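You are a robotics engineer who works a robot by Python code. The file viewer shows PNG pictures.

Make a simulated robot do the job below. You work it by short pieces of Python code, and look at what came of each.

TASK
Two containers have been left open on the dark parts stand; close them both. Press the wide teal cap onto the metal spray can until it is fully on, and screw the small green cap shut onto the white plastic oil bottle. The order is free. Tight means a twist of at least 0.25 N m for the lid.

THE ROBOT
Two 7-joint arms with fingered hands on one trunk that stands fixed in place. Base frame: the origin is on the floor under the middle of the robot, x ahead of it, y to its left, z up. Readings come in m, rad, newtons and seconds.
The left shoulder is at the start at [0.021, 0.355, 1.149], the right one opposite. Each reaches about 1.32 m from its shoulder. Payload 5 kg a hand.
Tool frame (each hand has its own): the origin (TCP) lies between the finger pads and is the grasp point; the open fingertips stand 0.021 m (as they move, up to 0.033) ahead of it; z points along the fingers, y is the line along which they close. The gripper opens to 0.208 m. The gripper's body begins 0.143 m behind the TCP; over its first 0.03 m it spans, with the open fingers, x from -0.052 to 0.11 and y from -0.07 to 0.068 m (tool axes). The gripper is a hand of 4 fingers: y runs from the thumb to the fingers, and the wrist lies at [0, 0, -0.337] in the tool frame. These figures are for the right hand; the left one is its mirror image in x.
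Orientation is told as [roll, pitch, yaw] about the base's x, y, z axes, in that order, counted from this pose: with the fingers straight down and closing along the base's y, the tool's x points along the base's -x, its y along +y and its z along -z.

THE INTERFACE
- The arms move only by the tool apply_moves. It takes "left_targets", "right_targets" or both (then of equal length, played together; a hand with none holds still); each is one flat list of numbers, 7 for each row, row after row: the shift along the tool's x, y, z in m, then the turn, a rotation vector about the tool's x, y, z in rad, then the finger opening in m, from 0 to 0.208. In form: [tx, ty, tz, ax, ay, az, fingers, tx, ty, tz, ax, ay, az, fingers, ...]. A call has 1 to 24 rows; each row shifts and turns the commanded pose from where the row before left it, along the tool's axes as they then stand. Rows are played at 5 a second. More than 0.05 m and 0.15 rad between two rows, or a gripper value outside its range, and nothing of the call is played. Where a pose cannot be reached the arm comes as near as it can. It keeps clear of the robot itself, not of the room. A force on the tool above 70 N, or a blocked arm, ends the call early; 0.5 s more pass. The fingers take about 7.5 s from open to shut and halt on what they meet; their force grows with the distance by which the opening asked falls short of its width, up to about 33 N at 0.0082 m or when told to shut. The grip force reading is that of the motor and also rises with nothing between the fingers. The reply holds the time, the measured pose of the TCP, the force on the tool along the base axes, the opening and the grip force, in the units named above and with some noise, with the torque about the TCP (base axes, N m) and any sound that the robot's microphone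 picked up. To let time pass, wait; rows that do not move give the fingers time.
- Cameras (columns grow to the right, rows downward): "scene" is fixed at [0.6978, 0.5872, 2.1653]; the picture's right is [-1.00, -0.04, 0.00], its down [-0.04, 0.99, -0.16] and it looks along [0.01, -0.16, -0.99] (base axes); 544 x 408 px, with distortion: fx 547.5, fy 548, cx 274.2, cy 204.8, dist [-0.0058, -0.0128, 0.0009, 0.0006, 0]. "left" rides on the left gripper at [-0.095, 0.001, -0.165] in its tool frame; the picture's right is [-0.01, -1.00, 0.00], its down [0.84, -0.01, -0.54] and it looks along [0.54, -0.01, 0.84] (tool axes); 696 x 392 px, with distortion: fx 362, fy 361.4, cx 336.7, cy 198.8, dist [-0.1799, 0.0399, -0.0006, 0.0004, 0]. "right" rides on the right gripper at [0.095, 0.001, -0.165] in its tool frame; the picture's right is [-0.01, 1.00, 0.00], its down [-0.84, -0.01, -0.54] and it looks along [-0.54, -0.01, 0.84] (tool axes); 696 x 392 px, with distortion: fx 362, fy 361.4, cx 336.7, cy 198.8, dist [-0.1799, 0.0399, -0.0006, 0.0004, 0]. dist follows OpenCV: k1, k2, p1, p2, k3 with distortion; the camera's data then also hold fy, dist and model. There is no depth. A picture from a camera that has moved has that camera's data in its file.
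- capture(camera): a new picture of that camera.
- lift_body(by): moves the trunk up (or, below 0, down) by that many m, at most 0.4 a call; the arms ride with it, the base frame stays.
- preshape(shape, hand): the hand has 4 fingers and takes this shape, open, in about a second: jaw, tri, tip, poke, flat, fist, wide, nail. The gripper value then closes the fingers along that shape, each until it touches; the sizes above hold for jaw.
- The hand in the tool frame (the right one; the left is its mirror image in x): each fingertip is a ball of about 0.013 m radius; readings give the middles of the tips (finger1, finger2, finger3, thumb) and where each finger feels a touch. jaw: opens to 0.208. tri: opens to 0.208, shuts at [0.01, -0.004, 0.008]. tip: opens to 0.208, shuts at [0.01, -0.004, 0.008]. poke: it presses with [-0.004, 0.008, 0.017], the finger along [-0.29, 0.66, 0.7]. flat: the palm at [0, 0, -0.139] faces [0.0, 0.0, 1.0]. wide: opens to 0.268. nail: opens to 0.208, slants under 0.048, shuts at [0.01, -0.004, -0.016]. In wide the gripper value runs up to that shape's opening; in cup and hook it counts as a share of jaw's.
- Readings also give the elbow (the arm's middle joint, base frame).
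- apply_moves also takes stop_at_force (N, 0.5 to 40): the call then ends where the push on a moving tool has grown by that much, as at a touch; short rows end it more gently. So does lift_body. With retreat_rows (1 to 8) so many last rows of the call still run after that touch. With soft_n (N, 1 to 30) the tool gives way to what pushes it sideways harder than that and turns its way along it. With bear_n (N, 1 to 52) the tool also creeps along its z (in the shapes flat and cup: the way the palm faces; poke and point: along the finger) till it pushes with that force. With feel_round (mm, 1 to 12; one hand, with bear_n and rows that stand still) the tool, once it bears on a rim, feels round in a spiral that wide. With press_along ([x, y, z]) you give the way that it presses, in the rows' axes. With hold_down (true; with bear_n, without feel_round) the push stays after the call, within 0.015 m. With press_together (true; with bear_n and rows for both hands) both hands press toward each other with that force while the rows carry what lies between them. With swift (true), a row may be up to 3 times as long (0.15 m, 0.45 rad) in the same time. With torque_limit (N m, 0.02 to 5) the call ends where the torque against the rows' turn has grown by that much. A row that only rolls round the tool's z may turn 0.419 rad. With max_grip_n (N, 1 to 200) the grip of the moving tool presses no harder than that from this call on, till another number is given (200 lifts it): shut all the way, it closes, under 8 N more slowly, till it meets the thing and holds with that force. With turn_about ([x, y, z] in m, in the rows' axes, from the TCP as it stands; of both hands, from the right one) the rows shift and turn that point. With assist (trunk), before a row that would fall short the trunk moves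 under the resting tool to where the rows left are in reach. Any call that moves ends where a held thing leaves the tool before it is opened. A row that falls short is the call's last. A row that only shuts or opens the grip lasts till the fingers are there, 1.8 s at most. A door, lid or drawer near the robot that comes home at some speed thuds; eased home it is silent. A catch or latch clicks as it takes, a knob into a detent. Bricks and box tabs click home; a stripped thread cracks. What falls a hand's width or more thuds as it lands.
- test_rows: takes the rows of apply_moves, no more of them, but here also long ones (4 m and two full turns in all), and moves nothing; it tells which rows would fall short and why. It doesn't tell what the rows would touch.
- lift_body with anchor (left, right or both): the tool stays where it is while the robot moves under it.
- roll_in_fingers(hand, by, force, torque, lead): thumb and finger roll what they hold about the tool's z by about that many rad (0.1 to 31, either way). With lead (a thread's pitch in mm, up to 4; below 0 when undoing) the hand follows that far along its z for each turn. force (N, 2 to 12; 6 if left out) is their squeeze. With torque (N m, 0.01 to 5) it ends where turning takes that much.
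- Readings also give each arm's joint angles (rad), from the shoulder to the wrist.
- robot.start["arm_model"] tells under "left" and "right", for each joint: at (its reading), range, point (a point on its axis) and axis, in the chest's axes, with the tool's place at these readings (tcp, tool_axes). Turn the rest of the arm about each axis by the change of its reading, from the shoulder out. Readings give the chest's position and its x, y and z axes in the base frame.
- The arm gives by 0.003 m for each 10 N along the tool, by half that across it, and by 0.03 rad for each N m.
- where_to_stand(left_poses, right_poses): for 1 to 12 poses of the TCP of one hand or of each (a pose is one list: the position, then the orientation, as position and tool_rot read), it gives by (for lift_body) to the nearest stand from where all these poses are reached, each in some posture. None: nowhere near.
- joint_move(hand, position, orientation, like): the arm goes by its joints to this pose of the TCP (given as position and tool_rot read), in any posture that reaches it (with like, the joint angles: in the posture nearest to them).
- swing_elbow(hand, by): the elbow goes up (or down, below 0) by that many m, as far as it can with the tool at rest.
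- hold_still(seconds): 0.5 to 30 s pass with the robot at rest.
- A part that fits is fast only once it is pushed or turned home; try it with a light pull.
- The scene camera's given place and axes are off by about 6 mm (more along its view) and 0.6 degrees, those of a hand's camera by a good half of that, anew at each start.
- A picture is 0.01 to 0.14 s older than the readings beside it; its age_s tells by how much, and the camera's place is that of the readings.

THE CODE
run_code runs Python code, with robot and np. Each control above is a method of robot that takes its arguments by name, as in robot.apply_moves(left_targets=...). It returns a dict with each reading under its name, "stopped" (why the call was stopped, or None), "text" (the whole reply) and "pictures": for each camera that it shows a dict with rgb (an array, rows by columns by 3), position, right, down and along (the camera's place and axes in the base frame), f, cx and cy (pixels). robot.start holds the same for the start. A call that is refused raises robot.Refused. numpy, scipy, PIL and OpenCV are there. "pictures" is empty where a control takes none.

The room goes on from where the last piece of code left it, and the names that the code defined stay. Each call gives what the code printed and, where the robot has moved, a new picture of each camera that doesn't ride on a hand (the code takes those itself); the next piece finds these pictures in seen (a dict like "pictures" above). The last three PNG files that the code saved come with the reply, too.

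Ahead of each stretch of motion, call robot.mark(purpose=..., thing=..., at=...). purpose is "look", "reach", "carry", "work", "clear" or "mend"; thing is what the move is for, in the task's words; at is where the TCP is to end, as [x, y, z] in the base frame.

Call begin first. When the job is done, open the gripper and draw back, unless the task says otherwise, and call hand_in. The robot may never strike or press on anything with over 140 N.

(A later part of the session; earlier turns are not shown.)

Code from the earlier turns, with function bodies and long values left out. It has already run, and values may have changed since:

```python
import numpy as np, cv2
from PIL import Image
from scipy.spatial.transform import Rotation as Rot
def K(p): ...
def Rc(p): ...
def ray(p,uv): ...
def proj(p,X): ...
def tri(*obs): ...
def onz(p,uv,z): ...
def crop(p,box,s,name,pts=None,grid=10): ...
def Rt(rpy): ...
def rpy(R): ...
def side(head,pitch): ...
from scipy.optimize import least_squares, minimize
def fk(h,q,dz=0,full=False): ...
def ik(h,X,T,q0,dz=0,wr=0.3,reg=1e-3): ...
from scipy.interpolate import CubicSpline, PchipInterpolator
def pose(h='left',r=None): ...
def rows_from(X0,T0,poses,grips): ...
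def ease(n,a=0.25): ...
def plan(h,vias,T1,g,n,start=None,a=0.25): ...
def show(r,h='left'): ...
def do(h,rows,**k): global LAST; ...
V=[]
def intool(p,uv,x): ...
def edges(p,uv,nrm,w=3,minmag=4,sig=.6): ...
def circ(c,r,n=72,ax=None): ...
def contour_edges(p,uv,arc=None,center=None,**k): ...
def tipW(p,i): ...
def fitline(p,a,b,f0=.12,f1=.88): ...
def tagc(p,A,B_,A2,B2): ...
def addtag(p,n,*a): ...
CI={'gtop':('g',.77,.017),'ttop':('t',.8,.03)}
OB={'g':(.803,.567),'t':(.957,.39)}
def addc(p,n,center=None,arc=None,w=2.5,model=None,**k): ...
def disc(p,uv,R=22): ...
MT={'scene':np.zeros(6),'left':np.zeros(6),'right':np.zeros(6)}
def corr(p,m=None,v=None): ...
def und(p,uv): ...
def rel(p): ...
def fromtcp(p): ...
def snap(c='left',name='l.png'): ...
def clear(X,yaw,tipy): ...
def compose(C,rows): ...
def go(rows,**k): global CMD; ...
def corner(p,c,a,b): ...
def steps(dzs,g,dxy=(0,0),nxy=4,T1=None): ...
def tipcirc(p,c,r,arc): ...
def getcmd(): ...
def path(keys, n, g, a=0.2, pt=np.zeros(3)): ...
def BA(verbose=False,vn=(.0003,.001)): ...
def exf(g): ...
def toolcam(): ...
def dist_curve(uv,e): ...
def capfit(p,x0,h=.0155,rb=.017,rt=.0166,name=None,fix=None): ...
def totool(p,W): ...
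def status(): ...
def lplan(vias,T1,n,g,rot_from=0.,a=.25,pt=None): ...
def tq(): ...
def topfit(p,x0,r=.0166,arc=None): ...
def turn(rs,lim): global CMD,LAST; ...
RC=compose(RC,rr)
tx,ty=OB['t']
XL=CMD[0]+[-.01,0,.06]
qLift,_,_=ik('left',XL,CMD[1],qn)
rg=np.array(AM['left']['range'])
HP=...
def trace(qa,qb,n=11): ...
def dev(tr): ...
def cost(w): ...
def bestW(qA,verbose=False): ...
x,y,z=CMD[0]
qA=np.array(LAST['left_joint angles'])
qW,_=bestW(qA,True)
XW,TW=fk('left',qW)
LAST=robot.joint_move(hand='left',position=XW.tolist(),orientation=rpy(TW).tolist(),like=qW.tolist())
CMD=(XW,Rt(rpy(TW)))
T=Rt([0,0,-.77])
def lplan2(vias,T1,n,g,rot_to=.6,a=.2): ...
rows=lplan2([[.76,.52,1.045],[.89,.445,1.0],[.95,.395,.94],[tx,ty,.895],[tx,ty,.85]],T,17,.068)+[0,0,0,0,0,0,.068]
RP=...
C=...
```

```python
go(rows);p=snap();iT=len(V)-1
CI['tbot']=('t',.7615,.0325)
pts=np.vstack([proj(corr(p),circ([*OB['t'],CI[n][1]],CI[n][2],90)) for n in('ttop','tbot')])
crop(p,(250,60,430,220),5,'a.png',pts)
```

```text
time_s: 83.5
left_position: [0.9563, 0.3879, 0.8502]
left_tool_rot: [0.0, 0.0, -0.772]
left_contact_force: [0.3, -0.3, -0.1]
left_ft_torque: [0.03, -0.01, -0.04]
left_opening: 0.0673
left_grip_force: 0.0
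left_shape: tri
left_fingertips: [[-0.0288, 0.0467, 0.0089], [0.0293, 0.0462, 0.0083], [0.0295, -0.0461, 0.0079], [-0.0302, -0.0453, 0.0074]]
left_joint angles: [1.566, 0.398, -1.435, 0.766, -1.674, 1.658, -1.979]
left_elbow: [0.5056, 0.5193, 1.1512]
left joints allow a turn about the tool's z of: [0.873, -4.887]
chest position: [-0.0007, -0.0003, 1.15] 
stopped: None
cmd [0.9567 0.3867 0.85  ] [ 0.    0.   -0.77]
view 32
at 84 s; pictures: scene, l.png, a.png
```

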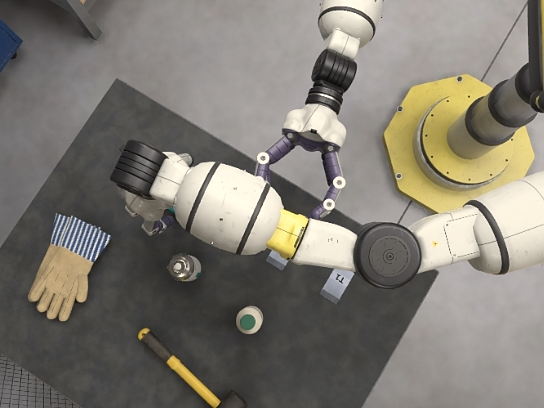

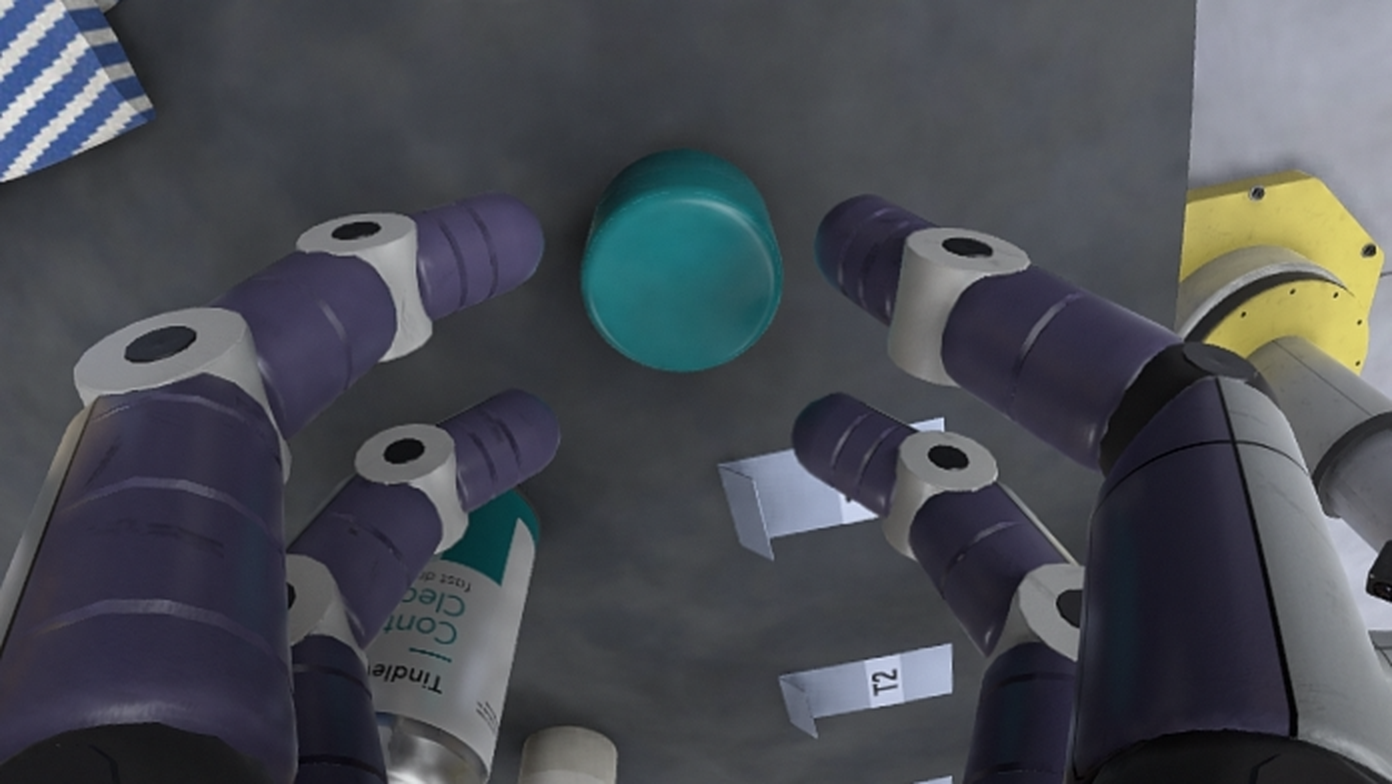

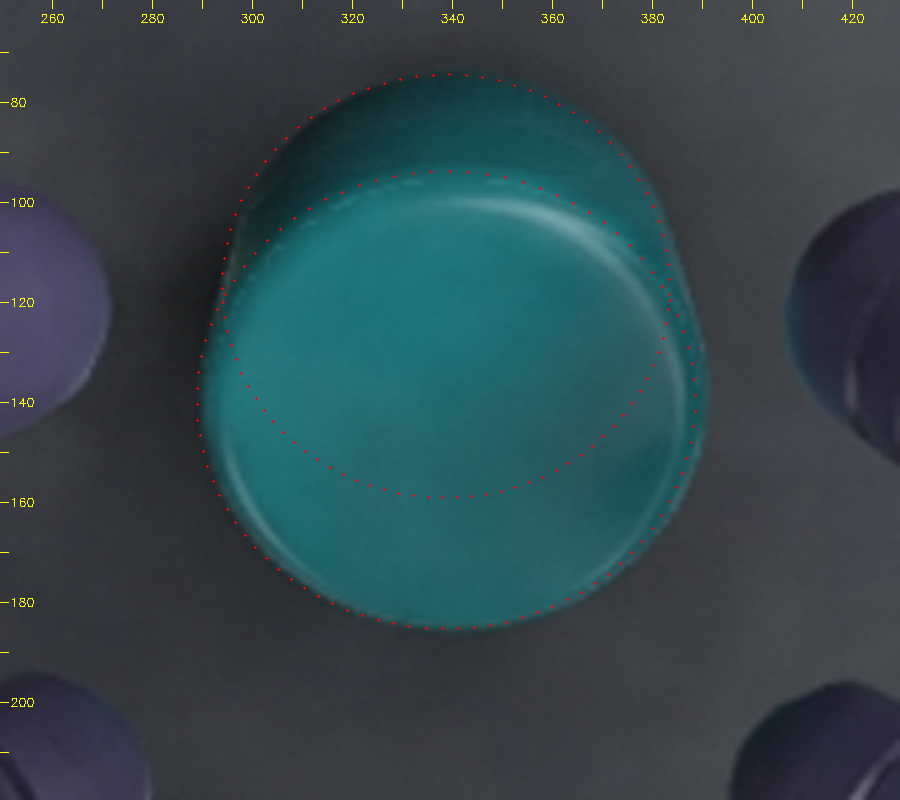

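```python
rows=steps([-.01,-.016,-.015,-.009,-.004],.06,(-.0003,-.0012),nxy=2)+[0,0,0,0,0,0,.025]*3
go(rows);p=snap();iG=len(V)-1
pts=np.vstack([proj(corr(p),circ([*OB['t'],CI[n][1]],CI[n][2],90)) for n in('ttop','tbot')])
crop(p,(240,70,440,260),5,'a.png',pts)
```

```text
time_s: 86.5
left_position: [0.958, 0.3853, 0.7953]
left_tool_rot: [0.0, 0.0, -0.772]
left_contact_force: [-0.1, 1.6, 0.0]
left_mean force: [0.06, -0.01, 0.38]
left_ft_torque: [0.03, -0.03, -0.01]
left_opening: 0.0387
left_grip_force: 23.4
left_shape: tri
left_fingertips: [[-0.0293, 0.0288, 0.0071], [0.029, 0.0268, 0.0058], [0.0287, -0.0293, 0.0067], [-0.0294, -0.0254, 0.0058]]
left_touch: [[-0.0235, 0.0218, 0.0064], [0.0226, 0.0225, 0.0164], [0.0233, -0.0231, 0.0073], [-0.0234, -0.0206, 0.0058]]
left_joint angles: [1.51, 0.396, -1.443, 0.764, -1.684, 1.599, -1.979]
left_elbow: [0.5033, 0.5171, 1.1227]
left joints allow a turn about the tool's z of: [0.873, -4.887]
chest position: [-0.0005, -0.0003, 1.15] 
stopped: None
cmd [0.9564 0.3855 0.796 ] [ 0.    0.   -0.77]
view 33
at 87 s; pictures: scene, l.png, a.png
```

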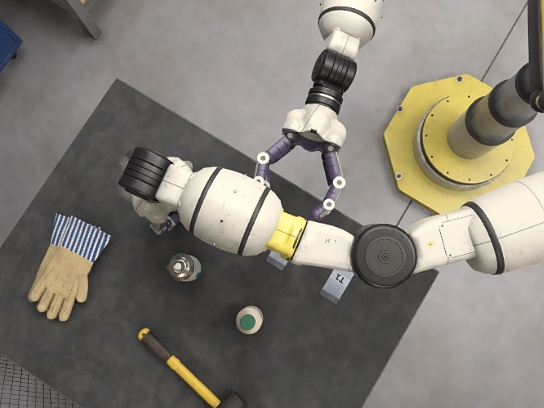

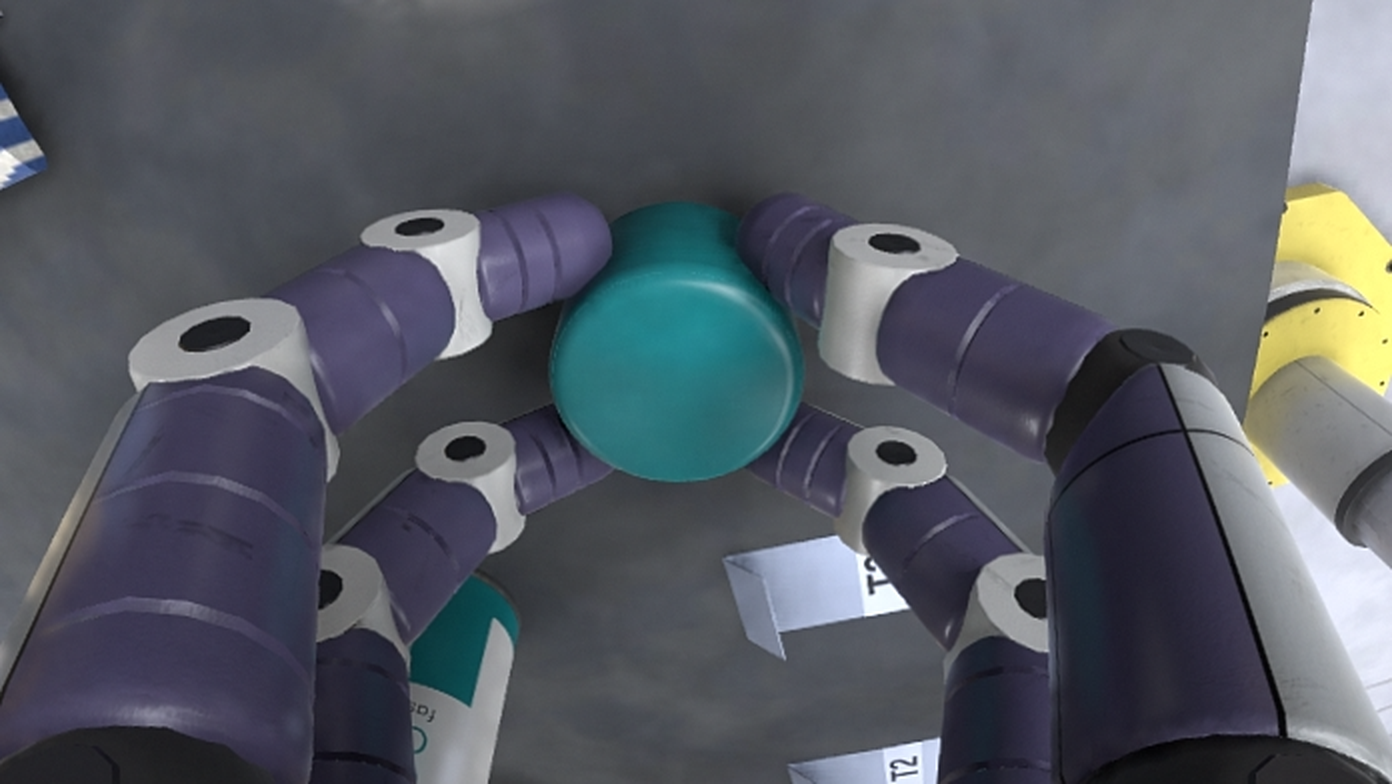

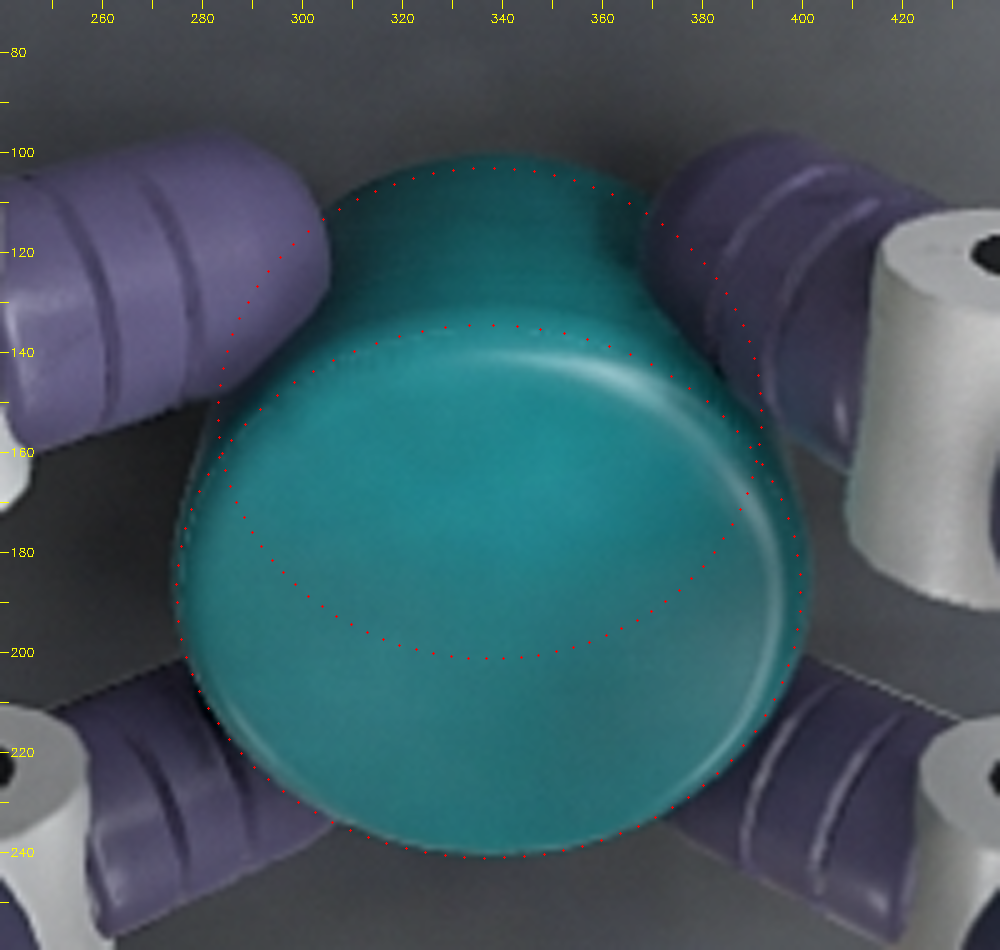

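```python
cxx,cyy=OB['c'];x,y,z=CMD[0]
robot.mark(purpose='carry',thing='wide teal cap',at=[cxx,cyy,.92])
rows=lplan2([[x,y+.001,.85],[x-.005,y+.025,.935],[x-.016,y+.08,.973],[cxx+.004,cyy-.018,.973],[cxx,cyy,.961]],Rt([0,0,-.77]),13,.02,a=.3)+[0,0,0,0,0,0,.02]
print(robot.test_rows(left_targets=rows)['text'].split('\n')[0])
go(rows);p=snap();iC=len(V)-1;pr=snap('right','r.png');crop(pr,(90,20,240,170),6,'r.png')
crop(p,(260,40,420,260),5,'a.png')
```

```text
max step 0.0309 0.0
every row is in reach
time_s: 89.8
left_position: [0.9236, 0.5525, 0.9617]
left_tool_rot: [0.0, 0.0, -0.772]
left_contact_force: [-0.1, 0.1, -0.6]
left_ft_torque: [-0.01, -0.01, 0.0]
left_opening: 0.0395
left_grip_force: 32.8
left_shape: tri
left_fingertips: [[-0.0293, 0.0288, 0.0071], [0.0291, 0.0277, 0.0061], [0.0287, -0.0293, 0.0067], [-0.0315, -0.0281, 0.0071]]
left_touch: [[-0.0227, 0.0221, 0.0074], [0.0231, 0.022, 0.0054], [0.0228, -0.0233, 0.0075], [-0.0244, -0.0222, 0.0063]]
left_joint angles: [1.682, 0.579, -1.426, 0.77, -1.655, 1.778, -2.154]
left_elbow: [0.4657, 0.6039, 1.204]
left joints allow a turn about the tool's z of: [0.698, -5.061]
chest position: [-0.0005, -0.0002, 1.15] 
stopped: None
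cmd [0.9238 0.5533 0.961 ] [ 0.    0.   -0.77]
view 34
view 35
at 90 s; pictures: scene, l.png, r.png, a.png
```

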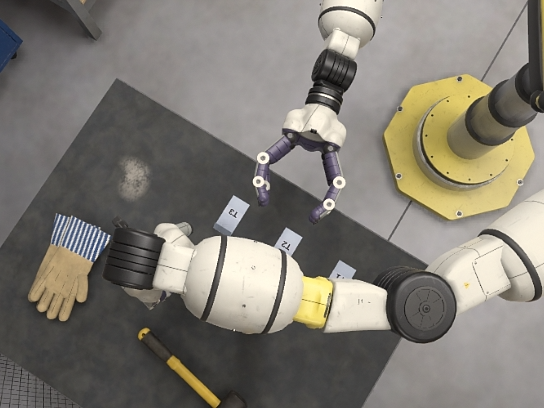

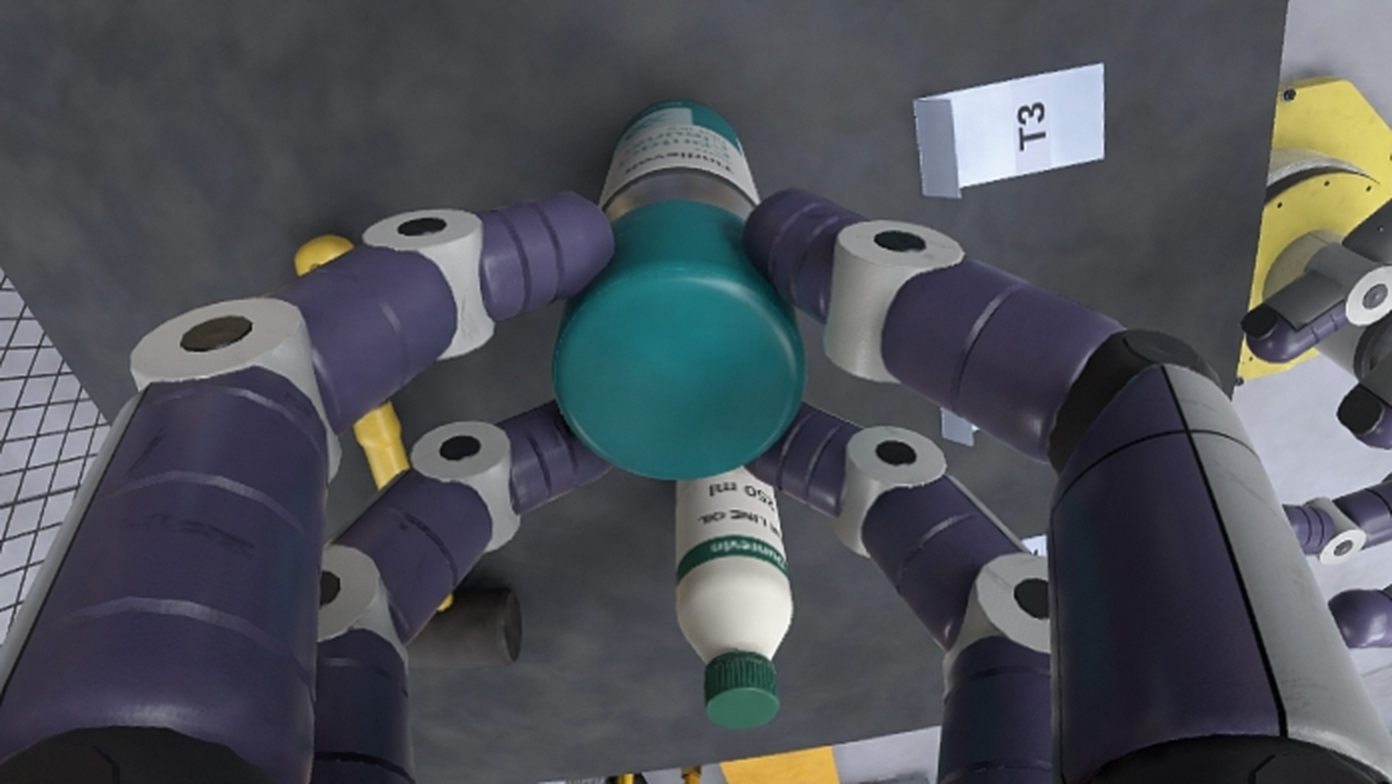

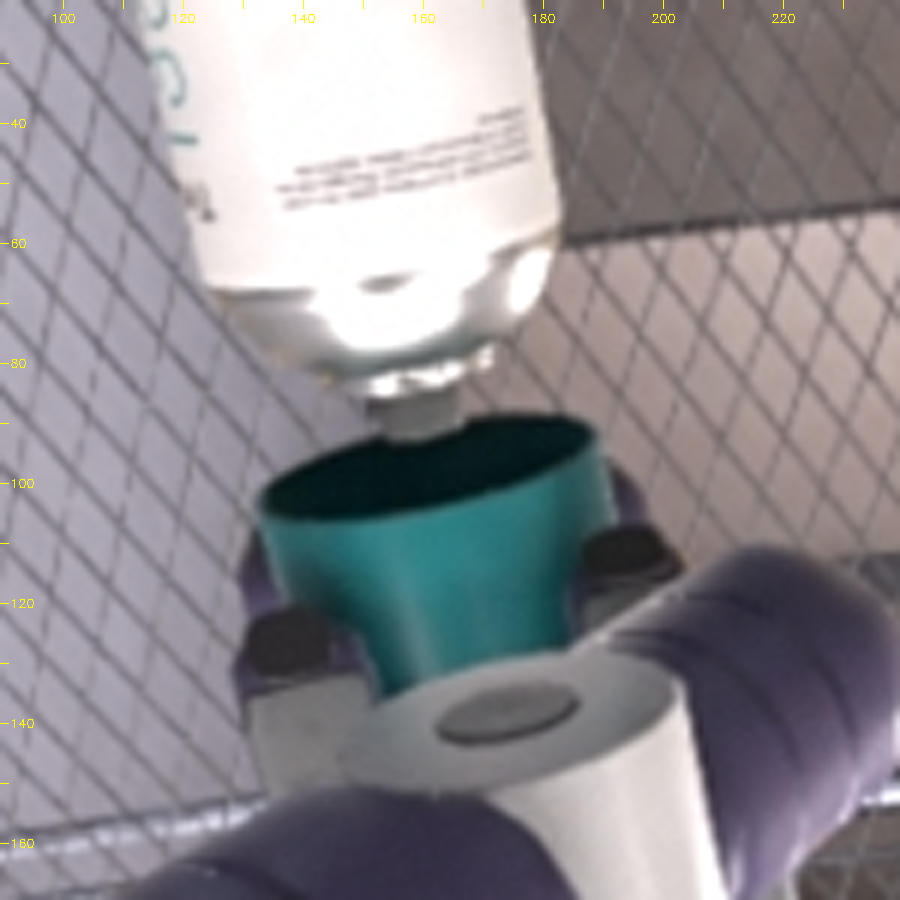

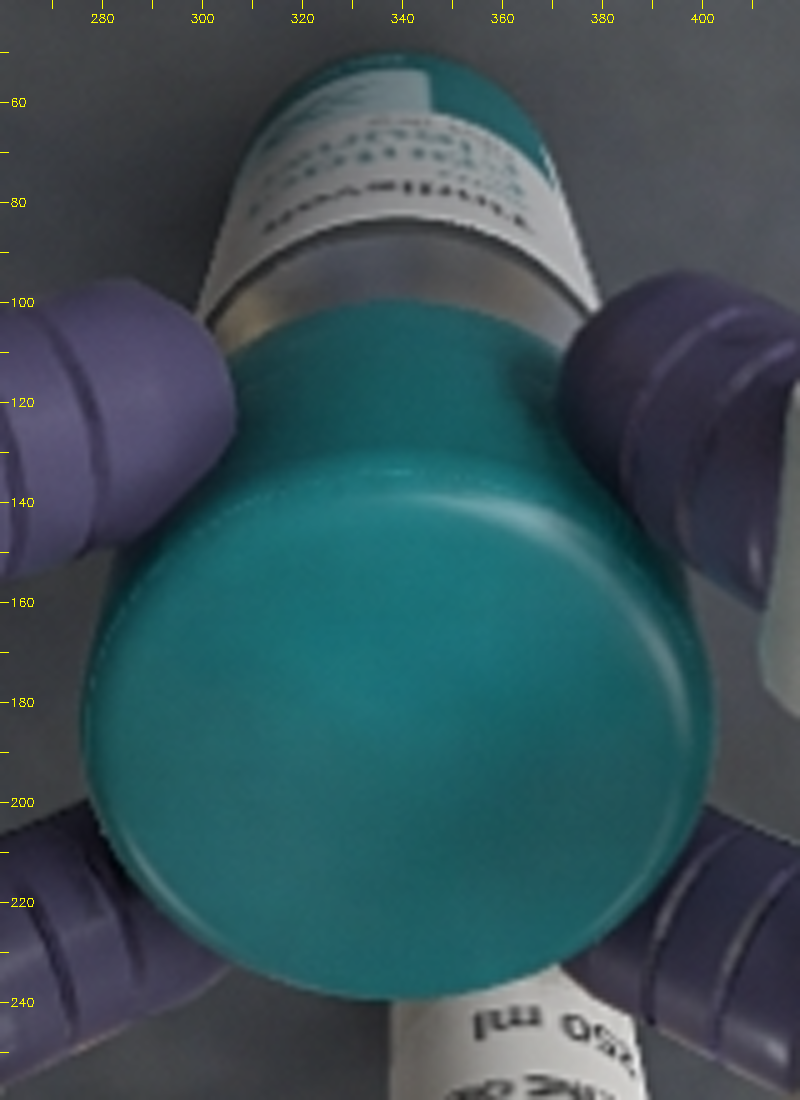

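```python
def rect(pr,c,name=None,half=.05,z0=.85,z1=.98,s=8000):
    q=corr(pr,MT['right'],np.zeros(6));d=np.r_[c,0]-np.r_[q['position'][:2],0];d/=np.linalg.norm(d);rt=np.array([d[1],-d[0],0])
    xs=np.arange(-half,half,1/s);zs=np.arange(z1,z0,-1/s);Xg,Zg=np.meshgrid(xs,zs)
    W=np.r_[c,0]+Xg.reshape(-1,1)*rt+Zg.reshape(-1,1)*[0,0,1]
    cc=(W-q['position'])@Rc(q).T;n=cc[:,:2]/cc[:,2:];k=q['dist'];r2=(n**2).sum(1);f=1+k[0]*r2+k[1]*r2**2
    u=q['f']*(n[:,0]*f+2*k[2]*n[:,0]*n[:,1]+k[3]*(r2+2*n[:,0]**2))+q['cx'];v=q['fy']*(n[:,1]*f+k[2]*(r2+2*n[:,1]**2)+2*k[3]*n[:,0]*n[:,1])+q['cy']
    im=cv2.remap(pr['rgb'],u.reshape(Xg.shape).astype(np.float32),v.reshape(Xg.shape).astype(np.float32),cv2.INTER_CUBIC);a=im.copy()
    for x in(-.032,0,.032): a[::6,int((x+half)*s)]=(255,0,0)
    for z in np.arange(z0+.01,z1-.001,.01): Y=int((z1-z)*s);a[Y,::8]=(255,255,0);cv2.putText(a,'%.2f'%z,(2,Y-3),0,.5,(255,255,0),1)
    if name: Image.fromarray(a).save(name)
    print('right dir',rt);return im,rt
im,rt=rect(V[35],OB['c'],'a.png')
p=V[iC];tc=toolcam()
def arcfit(p,x0,r,arc):
    x=np.array(x0[:2],float)
    for w in(4,2):
        e=contour_edges(p,proj(tc,circ([*x,x0[2]],r,180)),arc,w=w);s=least_squares(lambda y:dist_curve(proj(tc,circ([*y,x0[2]],r,180)),e),x,x_scale=.001,loss='soft_l1',f_scale=.3);x=s.x
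    print(x,np.std(s.fun),len(e));return x
arcfit(p,[0,0,.0338],.0325,(55,125));arcfit(p,[0,0,.9617-.885],.0325,(35,145))
```

```text
right dir [ 0.7307 -0.6827  0.    ]
[-0.0001 -0.0007] 0.18857105709425132 32
[ 0.0017 -0.0012] 0.12264853091203473 52
at 90 s; pictures: a.png
```

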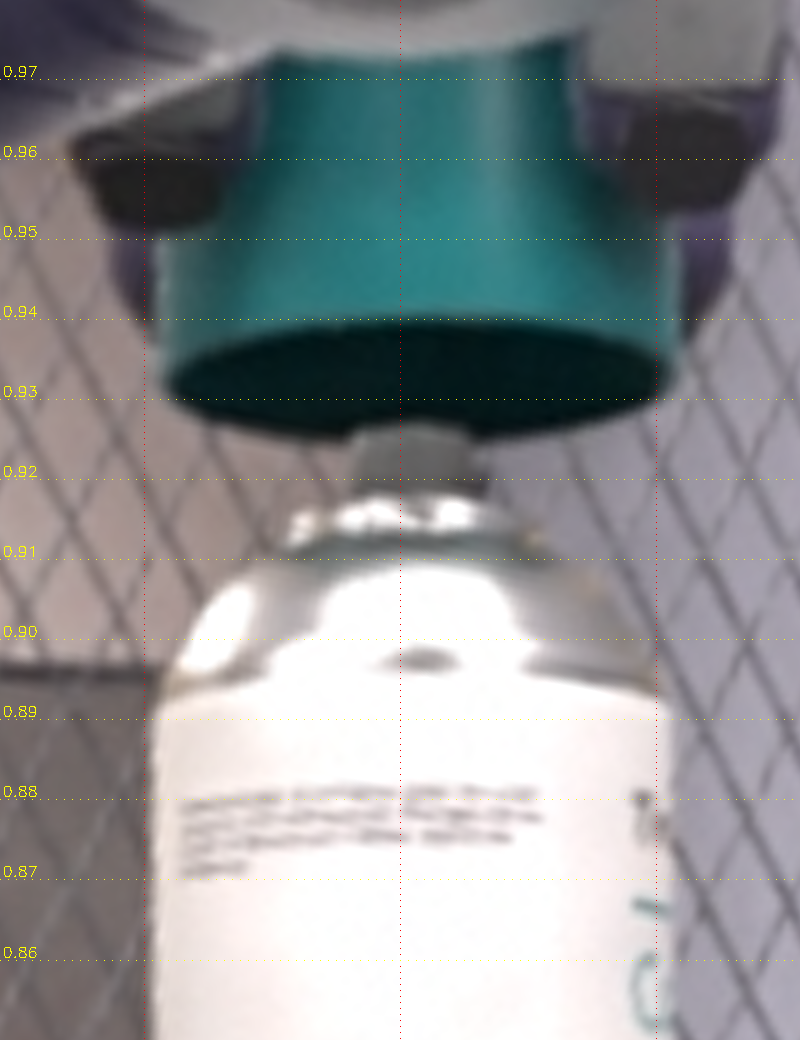

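```python
d=(CMD[1]@[.0004,-.0005,0])[:2]
r=go(steps([-.005]*6+[-.0015]*11,.02,d,nxy=3),stop_at_force=3)
p=snap();pr=snap('right','r.png');im,rt=rect(pr,OB['c'],'r.png');crop(p,(260,40,420,260),5,'l.png')
```

```text
time_s: 92.9
left_position: [0.9233, 0.5546, 0.9254]
left_tool_rot: [0.0, 0.0, -0.772]
left_contact_force: [-0.1, 0.4, 0.3]
left_ft_torque: [0.03, 0.02, -0.01]
left_opening: 0.0394
left_grip_force: 32.9
left_shape: tri
left_fingertips: [[-0.0293, 0.0288, 0.0071], [0.0291, 0.0277, 0.0061], [0.0287, -0.0293, 0.0067], [-0.0315, -0.0281, 0.0071]]
left_touch: [[-0.0228, 0.0228, 0.0065], [0.023, 0.0219, 0.0063], [0.0235, -0.0228, 0.0073], [-0.0237, -0.0216, 0.0075]]
left_joint angles: [1.642, 0.599, -1.428, 0.806, -1.656, 1.742, -2.138]
left_elbow: [0.4619, 0.6123, 1.1849]
left joints allow a turn about the tool's z of: [0.873, -5.061]
chest position: [-0.0005, -0.0003, 1.1499]
stopped in row 13 (left hand): the force on the tool changed by as much as was asked; the commanded pose now lies on the row's line, as far along as the tool got 
stopped: stopped in row 13 (left hand): the force on the tool changed by as much as was asked; the commanded pose now lies on the row's line, as far along as the tool got
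cmd [0.9233 0.5546 0.9254] [ 0.     0.    -0.772]
view 36
view 37
right dir [ 0.7306 -0.6828  0.    ]
at 93 s; pictures: scene, r.png, l.png
```

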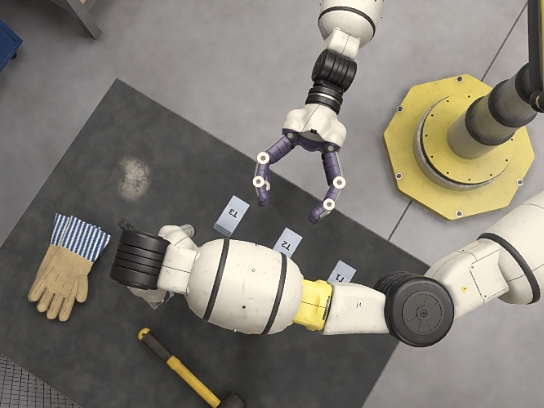

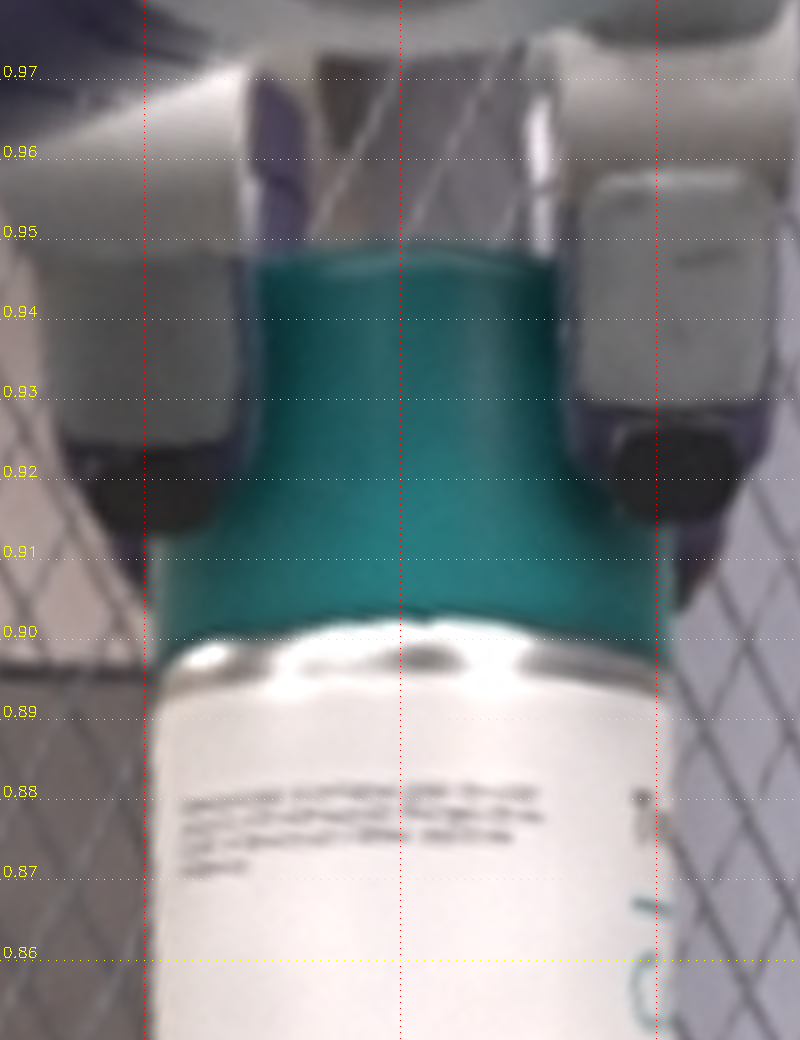

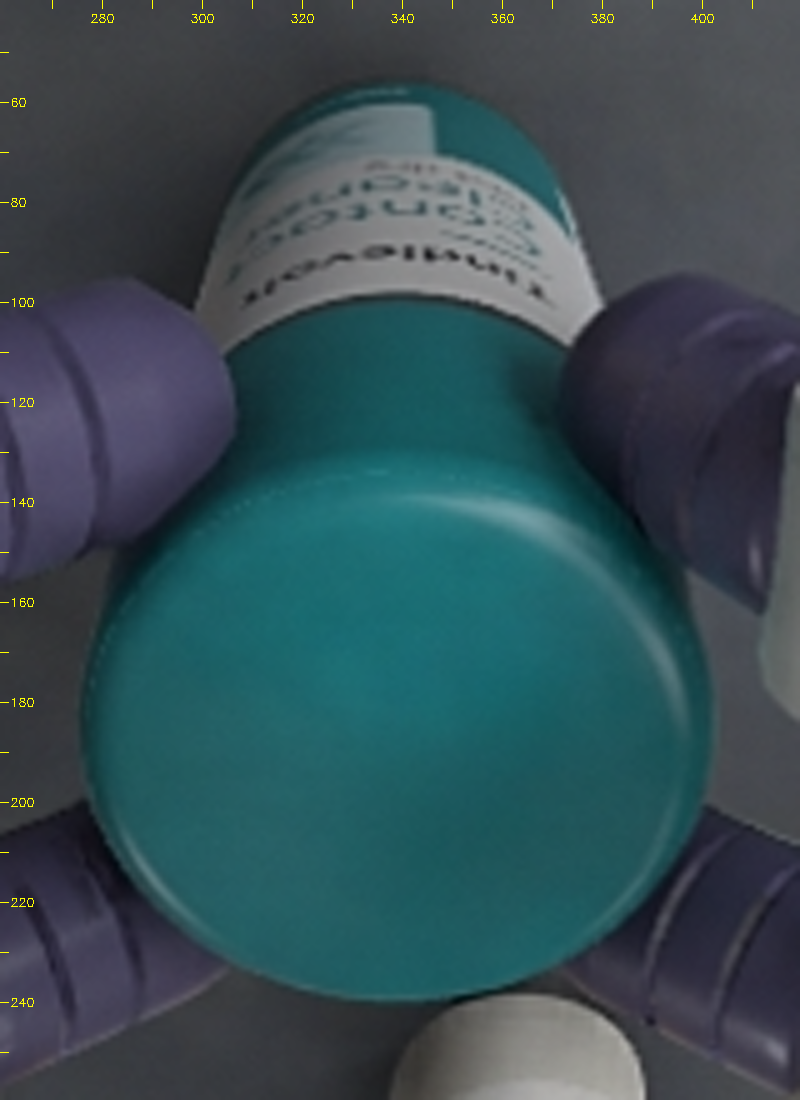

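```python
robot.mark(purpose='work',thing='wide teal cap',at=[.9235,.5543,.920])
r=go([0,0,.0012,0,0,0,.02]*16,stop_at_force=35)
p=snap();pr=snap('right','r.png');im,rt=rect(pr,OB['c'],'r.png');crop(p,(260,40,420,260),5,'l.png')
```

```text
time_s: 96.4
left_position: [0.9219, 0.5535, 0.9225]
left_tool_rot: [0.008, -0.003, -0.773]
left_contact_force: [-3.2, 2.4, 31.0]
left_ft_torque: [0.12, 0.05, -0.06]
left_opening: 0.0405
left_grip_force: 33.1
left_shape: tri
left_fingertips: [[-0.0295, 0.0288, 0.0064], [0.029, 0.028, 0.0045], [0.0286, -0.0288, 0.0063], [-0.031, -0.028, 0.006]]
left_touch: [[-0.0222, 0.0225, 0.0067], [0.0232, 0.022, 0.0043], [0.0228, -0.0232, 0.0074], [-0.0243, -0.021, 0.0061]]
left_joint angles: [1.637, 0.6, -1.428, 0.812, -1.66, 1.733, -2.136]
left_elbow: [0.4593, 0.6147, 1.1839]
left joints allow a turn about the tool's z of: [0.873, -5.061]
chest position: [-0.0018, -0.0006, 1.1498]
heard: snap 
stopped: None
cmd [0.9233 0.5546 0.9062] [ 0.     0.    -0.772]
view 38
view 39
right dir [ 0.7291 -0.6844  0.    ]
at 96 s; pictures: scene, r.png, l.png
```

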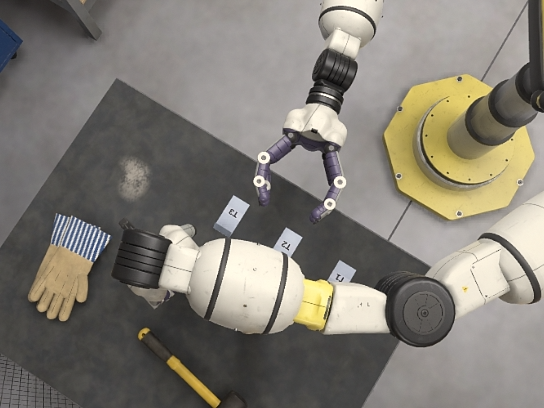

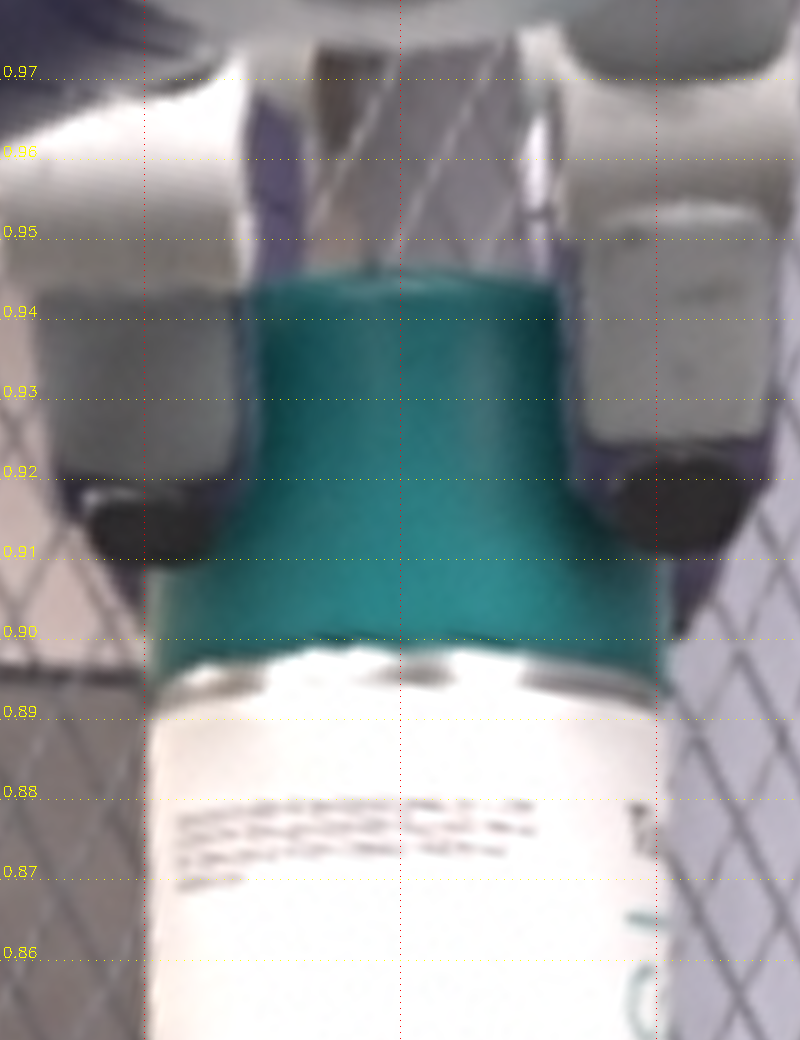

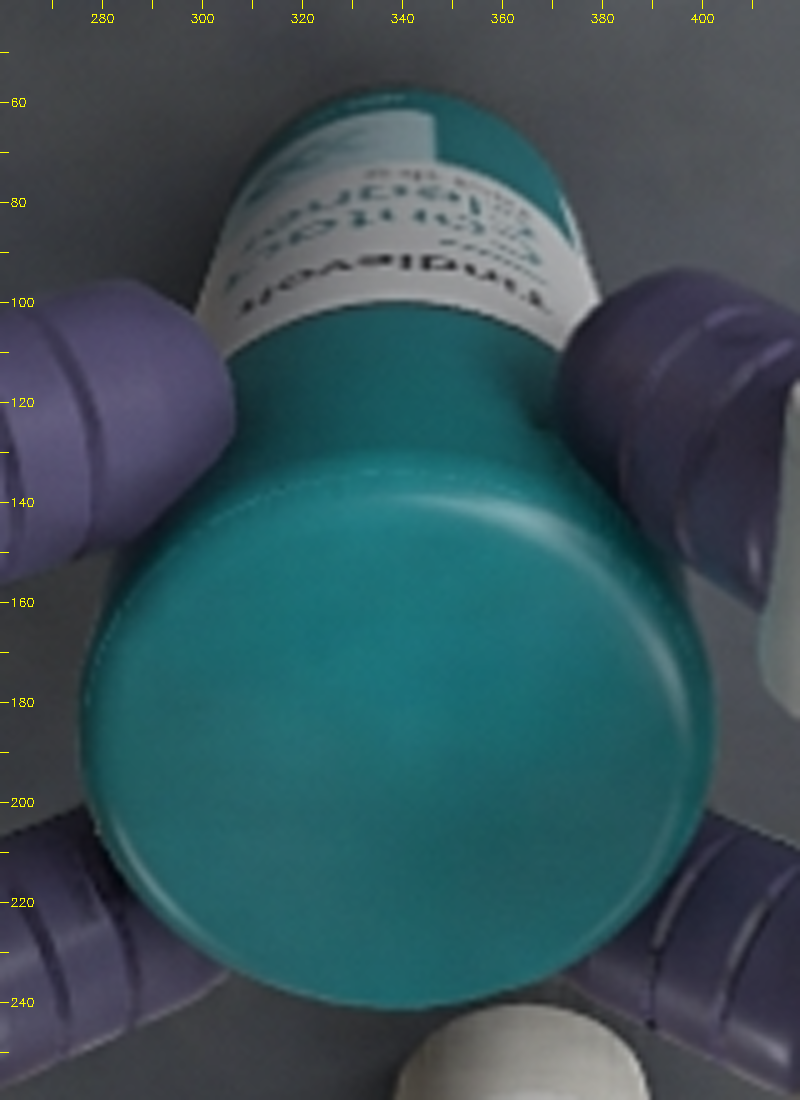

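```python
r=go([0,0,.0015,0,0,0,.02]*5+[0,0,0,0,0,0,.02])
p=snap();pr=snap('right','r.png');im2,rt=rect(pr,OB['c'],'r.png');crop(p,(260,40,420,260),5,'l.png')
def shift(a,b,box):
    x0,y0,x1,y1=box;A=a[y0:y1,x0:x1,0].astype(np.float32);Bm=b[y0-45:y1+45,x0-20:x1+20,0].astype(np.float32)
    m=cv2.matchTemplate(Bm,A,cv2.TM_CCOEFF_NORMED);j,i=np.unravel_index(m.argmax(),m.shape);return (i-20)/8,(j-45)/8
im0,_=rect(V[37],OB['c'])
for b in(im,im2): print('text',shift(im0,b,(160,770,600,900)),'cap top',shift(im0,b,(330,235,500,300)))
```

```text
time_s: 97.6
left_position: [0.9231, 0.5536, 0.923]
left_tool_rot: [0.01, -0.008, -0.775]
left_contact_force: [-2.4, 3.3, 44.5]
left_ft_torque: [0.19, 0.0, 0.01]
left_opening: 0.0412
left_grip_force: 32.7
left_shape: tri
left_fingertips: [[-0.0295, 0.0288, 0.0064], [0.0288, 0.0295, 0.0051], [0.0286, -0.0288, 0.0063], [-0.0308, -0.0276, 0.0052]]
left_touch: [[-0.0232, 0.0221, 0.0059], [0.0232, 0.022, 0.0051], [0.0235, -0.0228, 0.0056], [-0.0248, -0.0208, 0.0056]]
left_joint angles: [1.635, 0.606, -1.426, 0.82, -1.66, 1.728, -2.131]
left_elbow: [0.4594, 0.6133, 1.1811]
left joints allow a turn about the tool's z of: [0.873, -5.061]
chest position: [-0.0023, -0.001, 1.1498] 
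stopped: None
cmd [0.9233 0.5546 0.8987] [ 0.     0.    -0.772]
view 40
view 41
right dir [ 0.7304 -0.683   0.    ]
right dir [ 0.7306 -0.6828  0.    ]
text (np.float64(-0.625), np.float64(1.75)) cap top (np.float64(-0.75), np.float64(3.125))
text (np.float64(0.75), np.float64(0.125)) cap top (np.float64(0.5), np.float64(1.75))
at 98 s; pictures: scene, r.png, l.png
```

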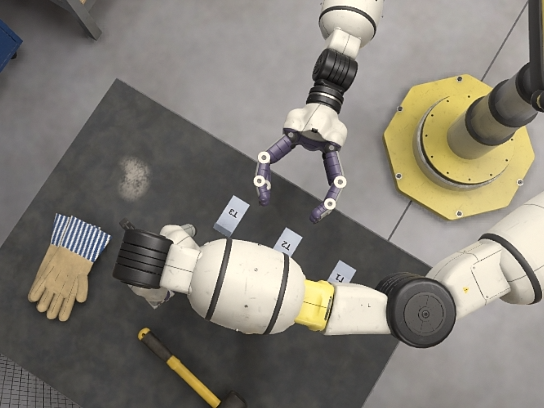

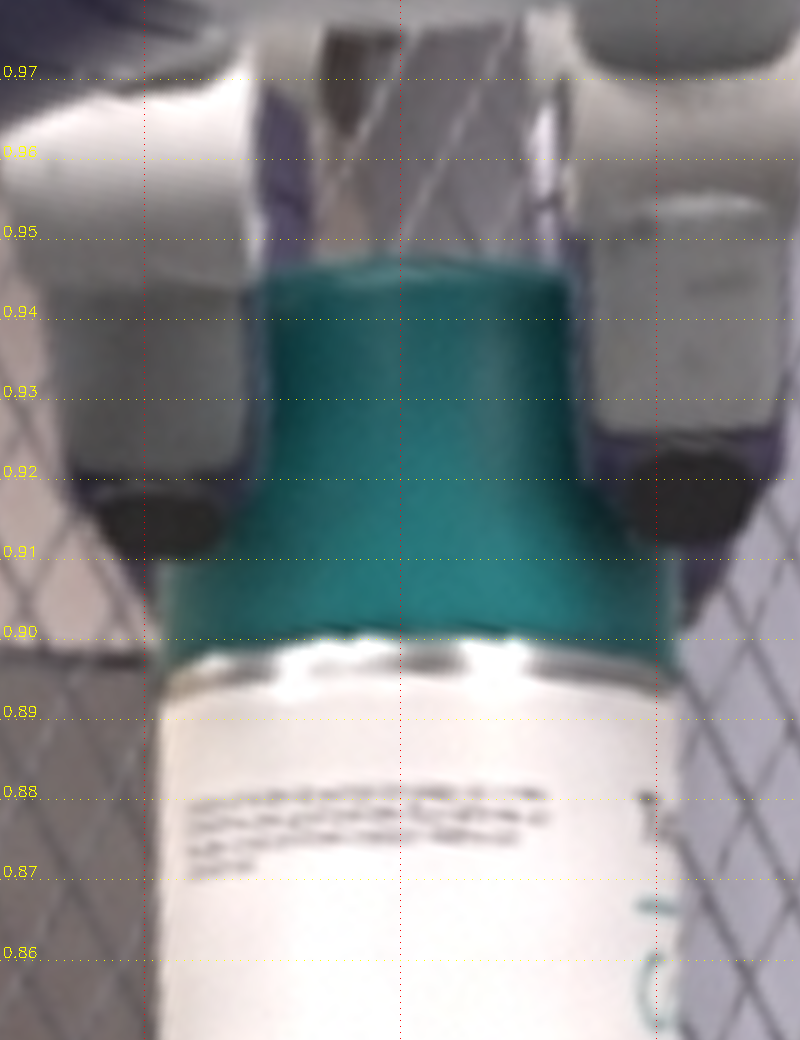

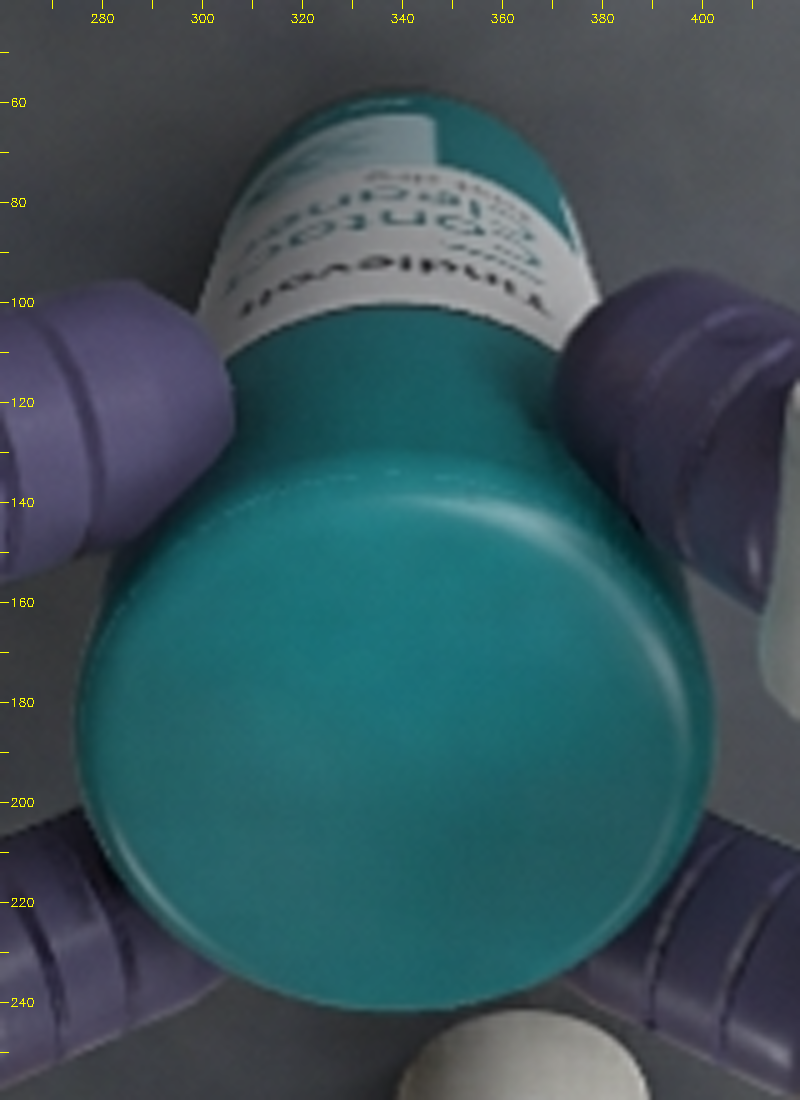

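```python
robot.mark(purpose='work',thing='wide teal cap',at=[.9233,.5546,.931])
r=go(steps([.008,.009,.007,.004,.003,.002,0,0,0],.02))
pr=snap('right','r.png');im3,rt=rect(pr,OB['c'],'r.png')
def shift(a,b,box):
    x0,y0,x1,y1=box;A=a[y0:y1,x0:x1,0].astype(np.float32);Bm=b[y0-90:y1+45,x0-30:x1+30,0].astype(np.float32)
    m=cv2.matchTemplate(Bm,A,cv2.TM_CCOEFF_NORMED);j,i=np.unravel_index(m.argmax(),m.shape);return (i-30)/8,(j-90)/8
print('text',shift(im0,im3,(160,770,600,900)),'cap top',shift(im0,im3,(330,235,500,300)))
```

```text
time_s: 99.5
left_position: [0.9229, 0.5541, 0.9295]
left_tool_rot: [-0.001, -0.003, -0.771]
left_contact_force: [-0.9, 0.4, -2.7]
left_mean force: [0.54, 0.23, -2.82]
left_ft_torque: [0.0, 0.0, 0.0]
left_opening: 0.0409
left_grip_force: 32.7
left_shape: tri
left_fingertips: [[-0.0288, 0.0287, 0.007], [0.029, 0.0294, 0.0053], [0.0286, -0.0288, 0.0063], [-0.0309, -0.0283, 0.0057]]
left_touch: [[-0.0226, 0.0223, 0.0059], [0.0232, 0.0219, 0.0047], [0.0235, -0.0232, 0.0068], [-0.0253, -0.0206, 0.0063]]
left_joint angles: [1.648, 0.595, -1.426, 0.799, -1.656, 1.747, -2.14]
left_elbow: [0.4624, 0.6095, 1.1891]
left joints allow a turn about the tool's z of: [0.873, -5.061]
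chest position: [0.0003, -0.0004, 1.1486] 
stopped: None
cmd [0.9233 0.5546 0.9317] [ 0.     0.    -0.772]
view 42
right dir [ 0.7306 -0.6828  0.    ]
text (np.float64(0.25), np.float64(-6.375)) cap top (np.float64(0.25), np.float64(-4.375))
at 100 s; pictures: scene, r.png
```

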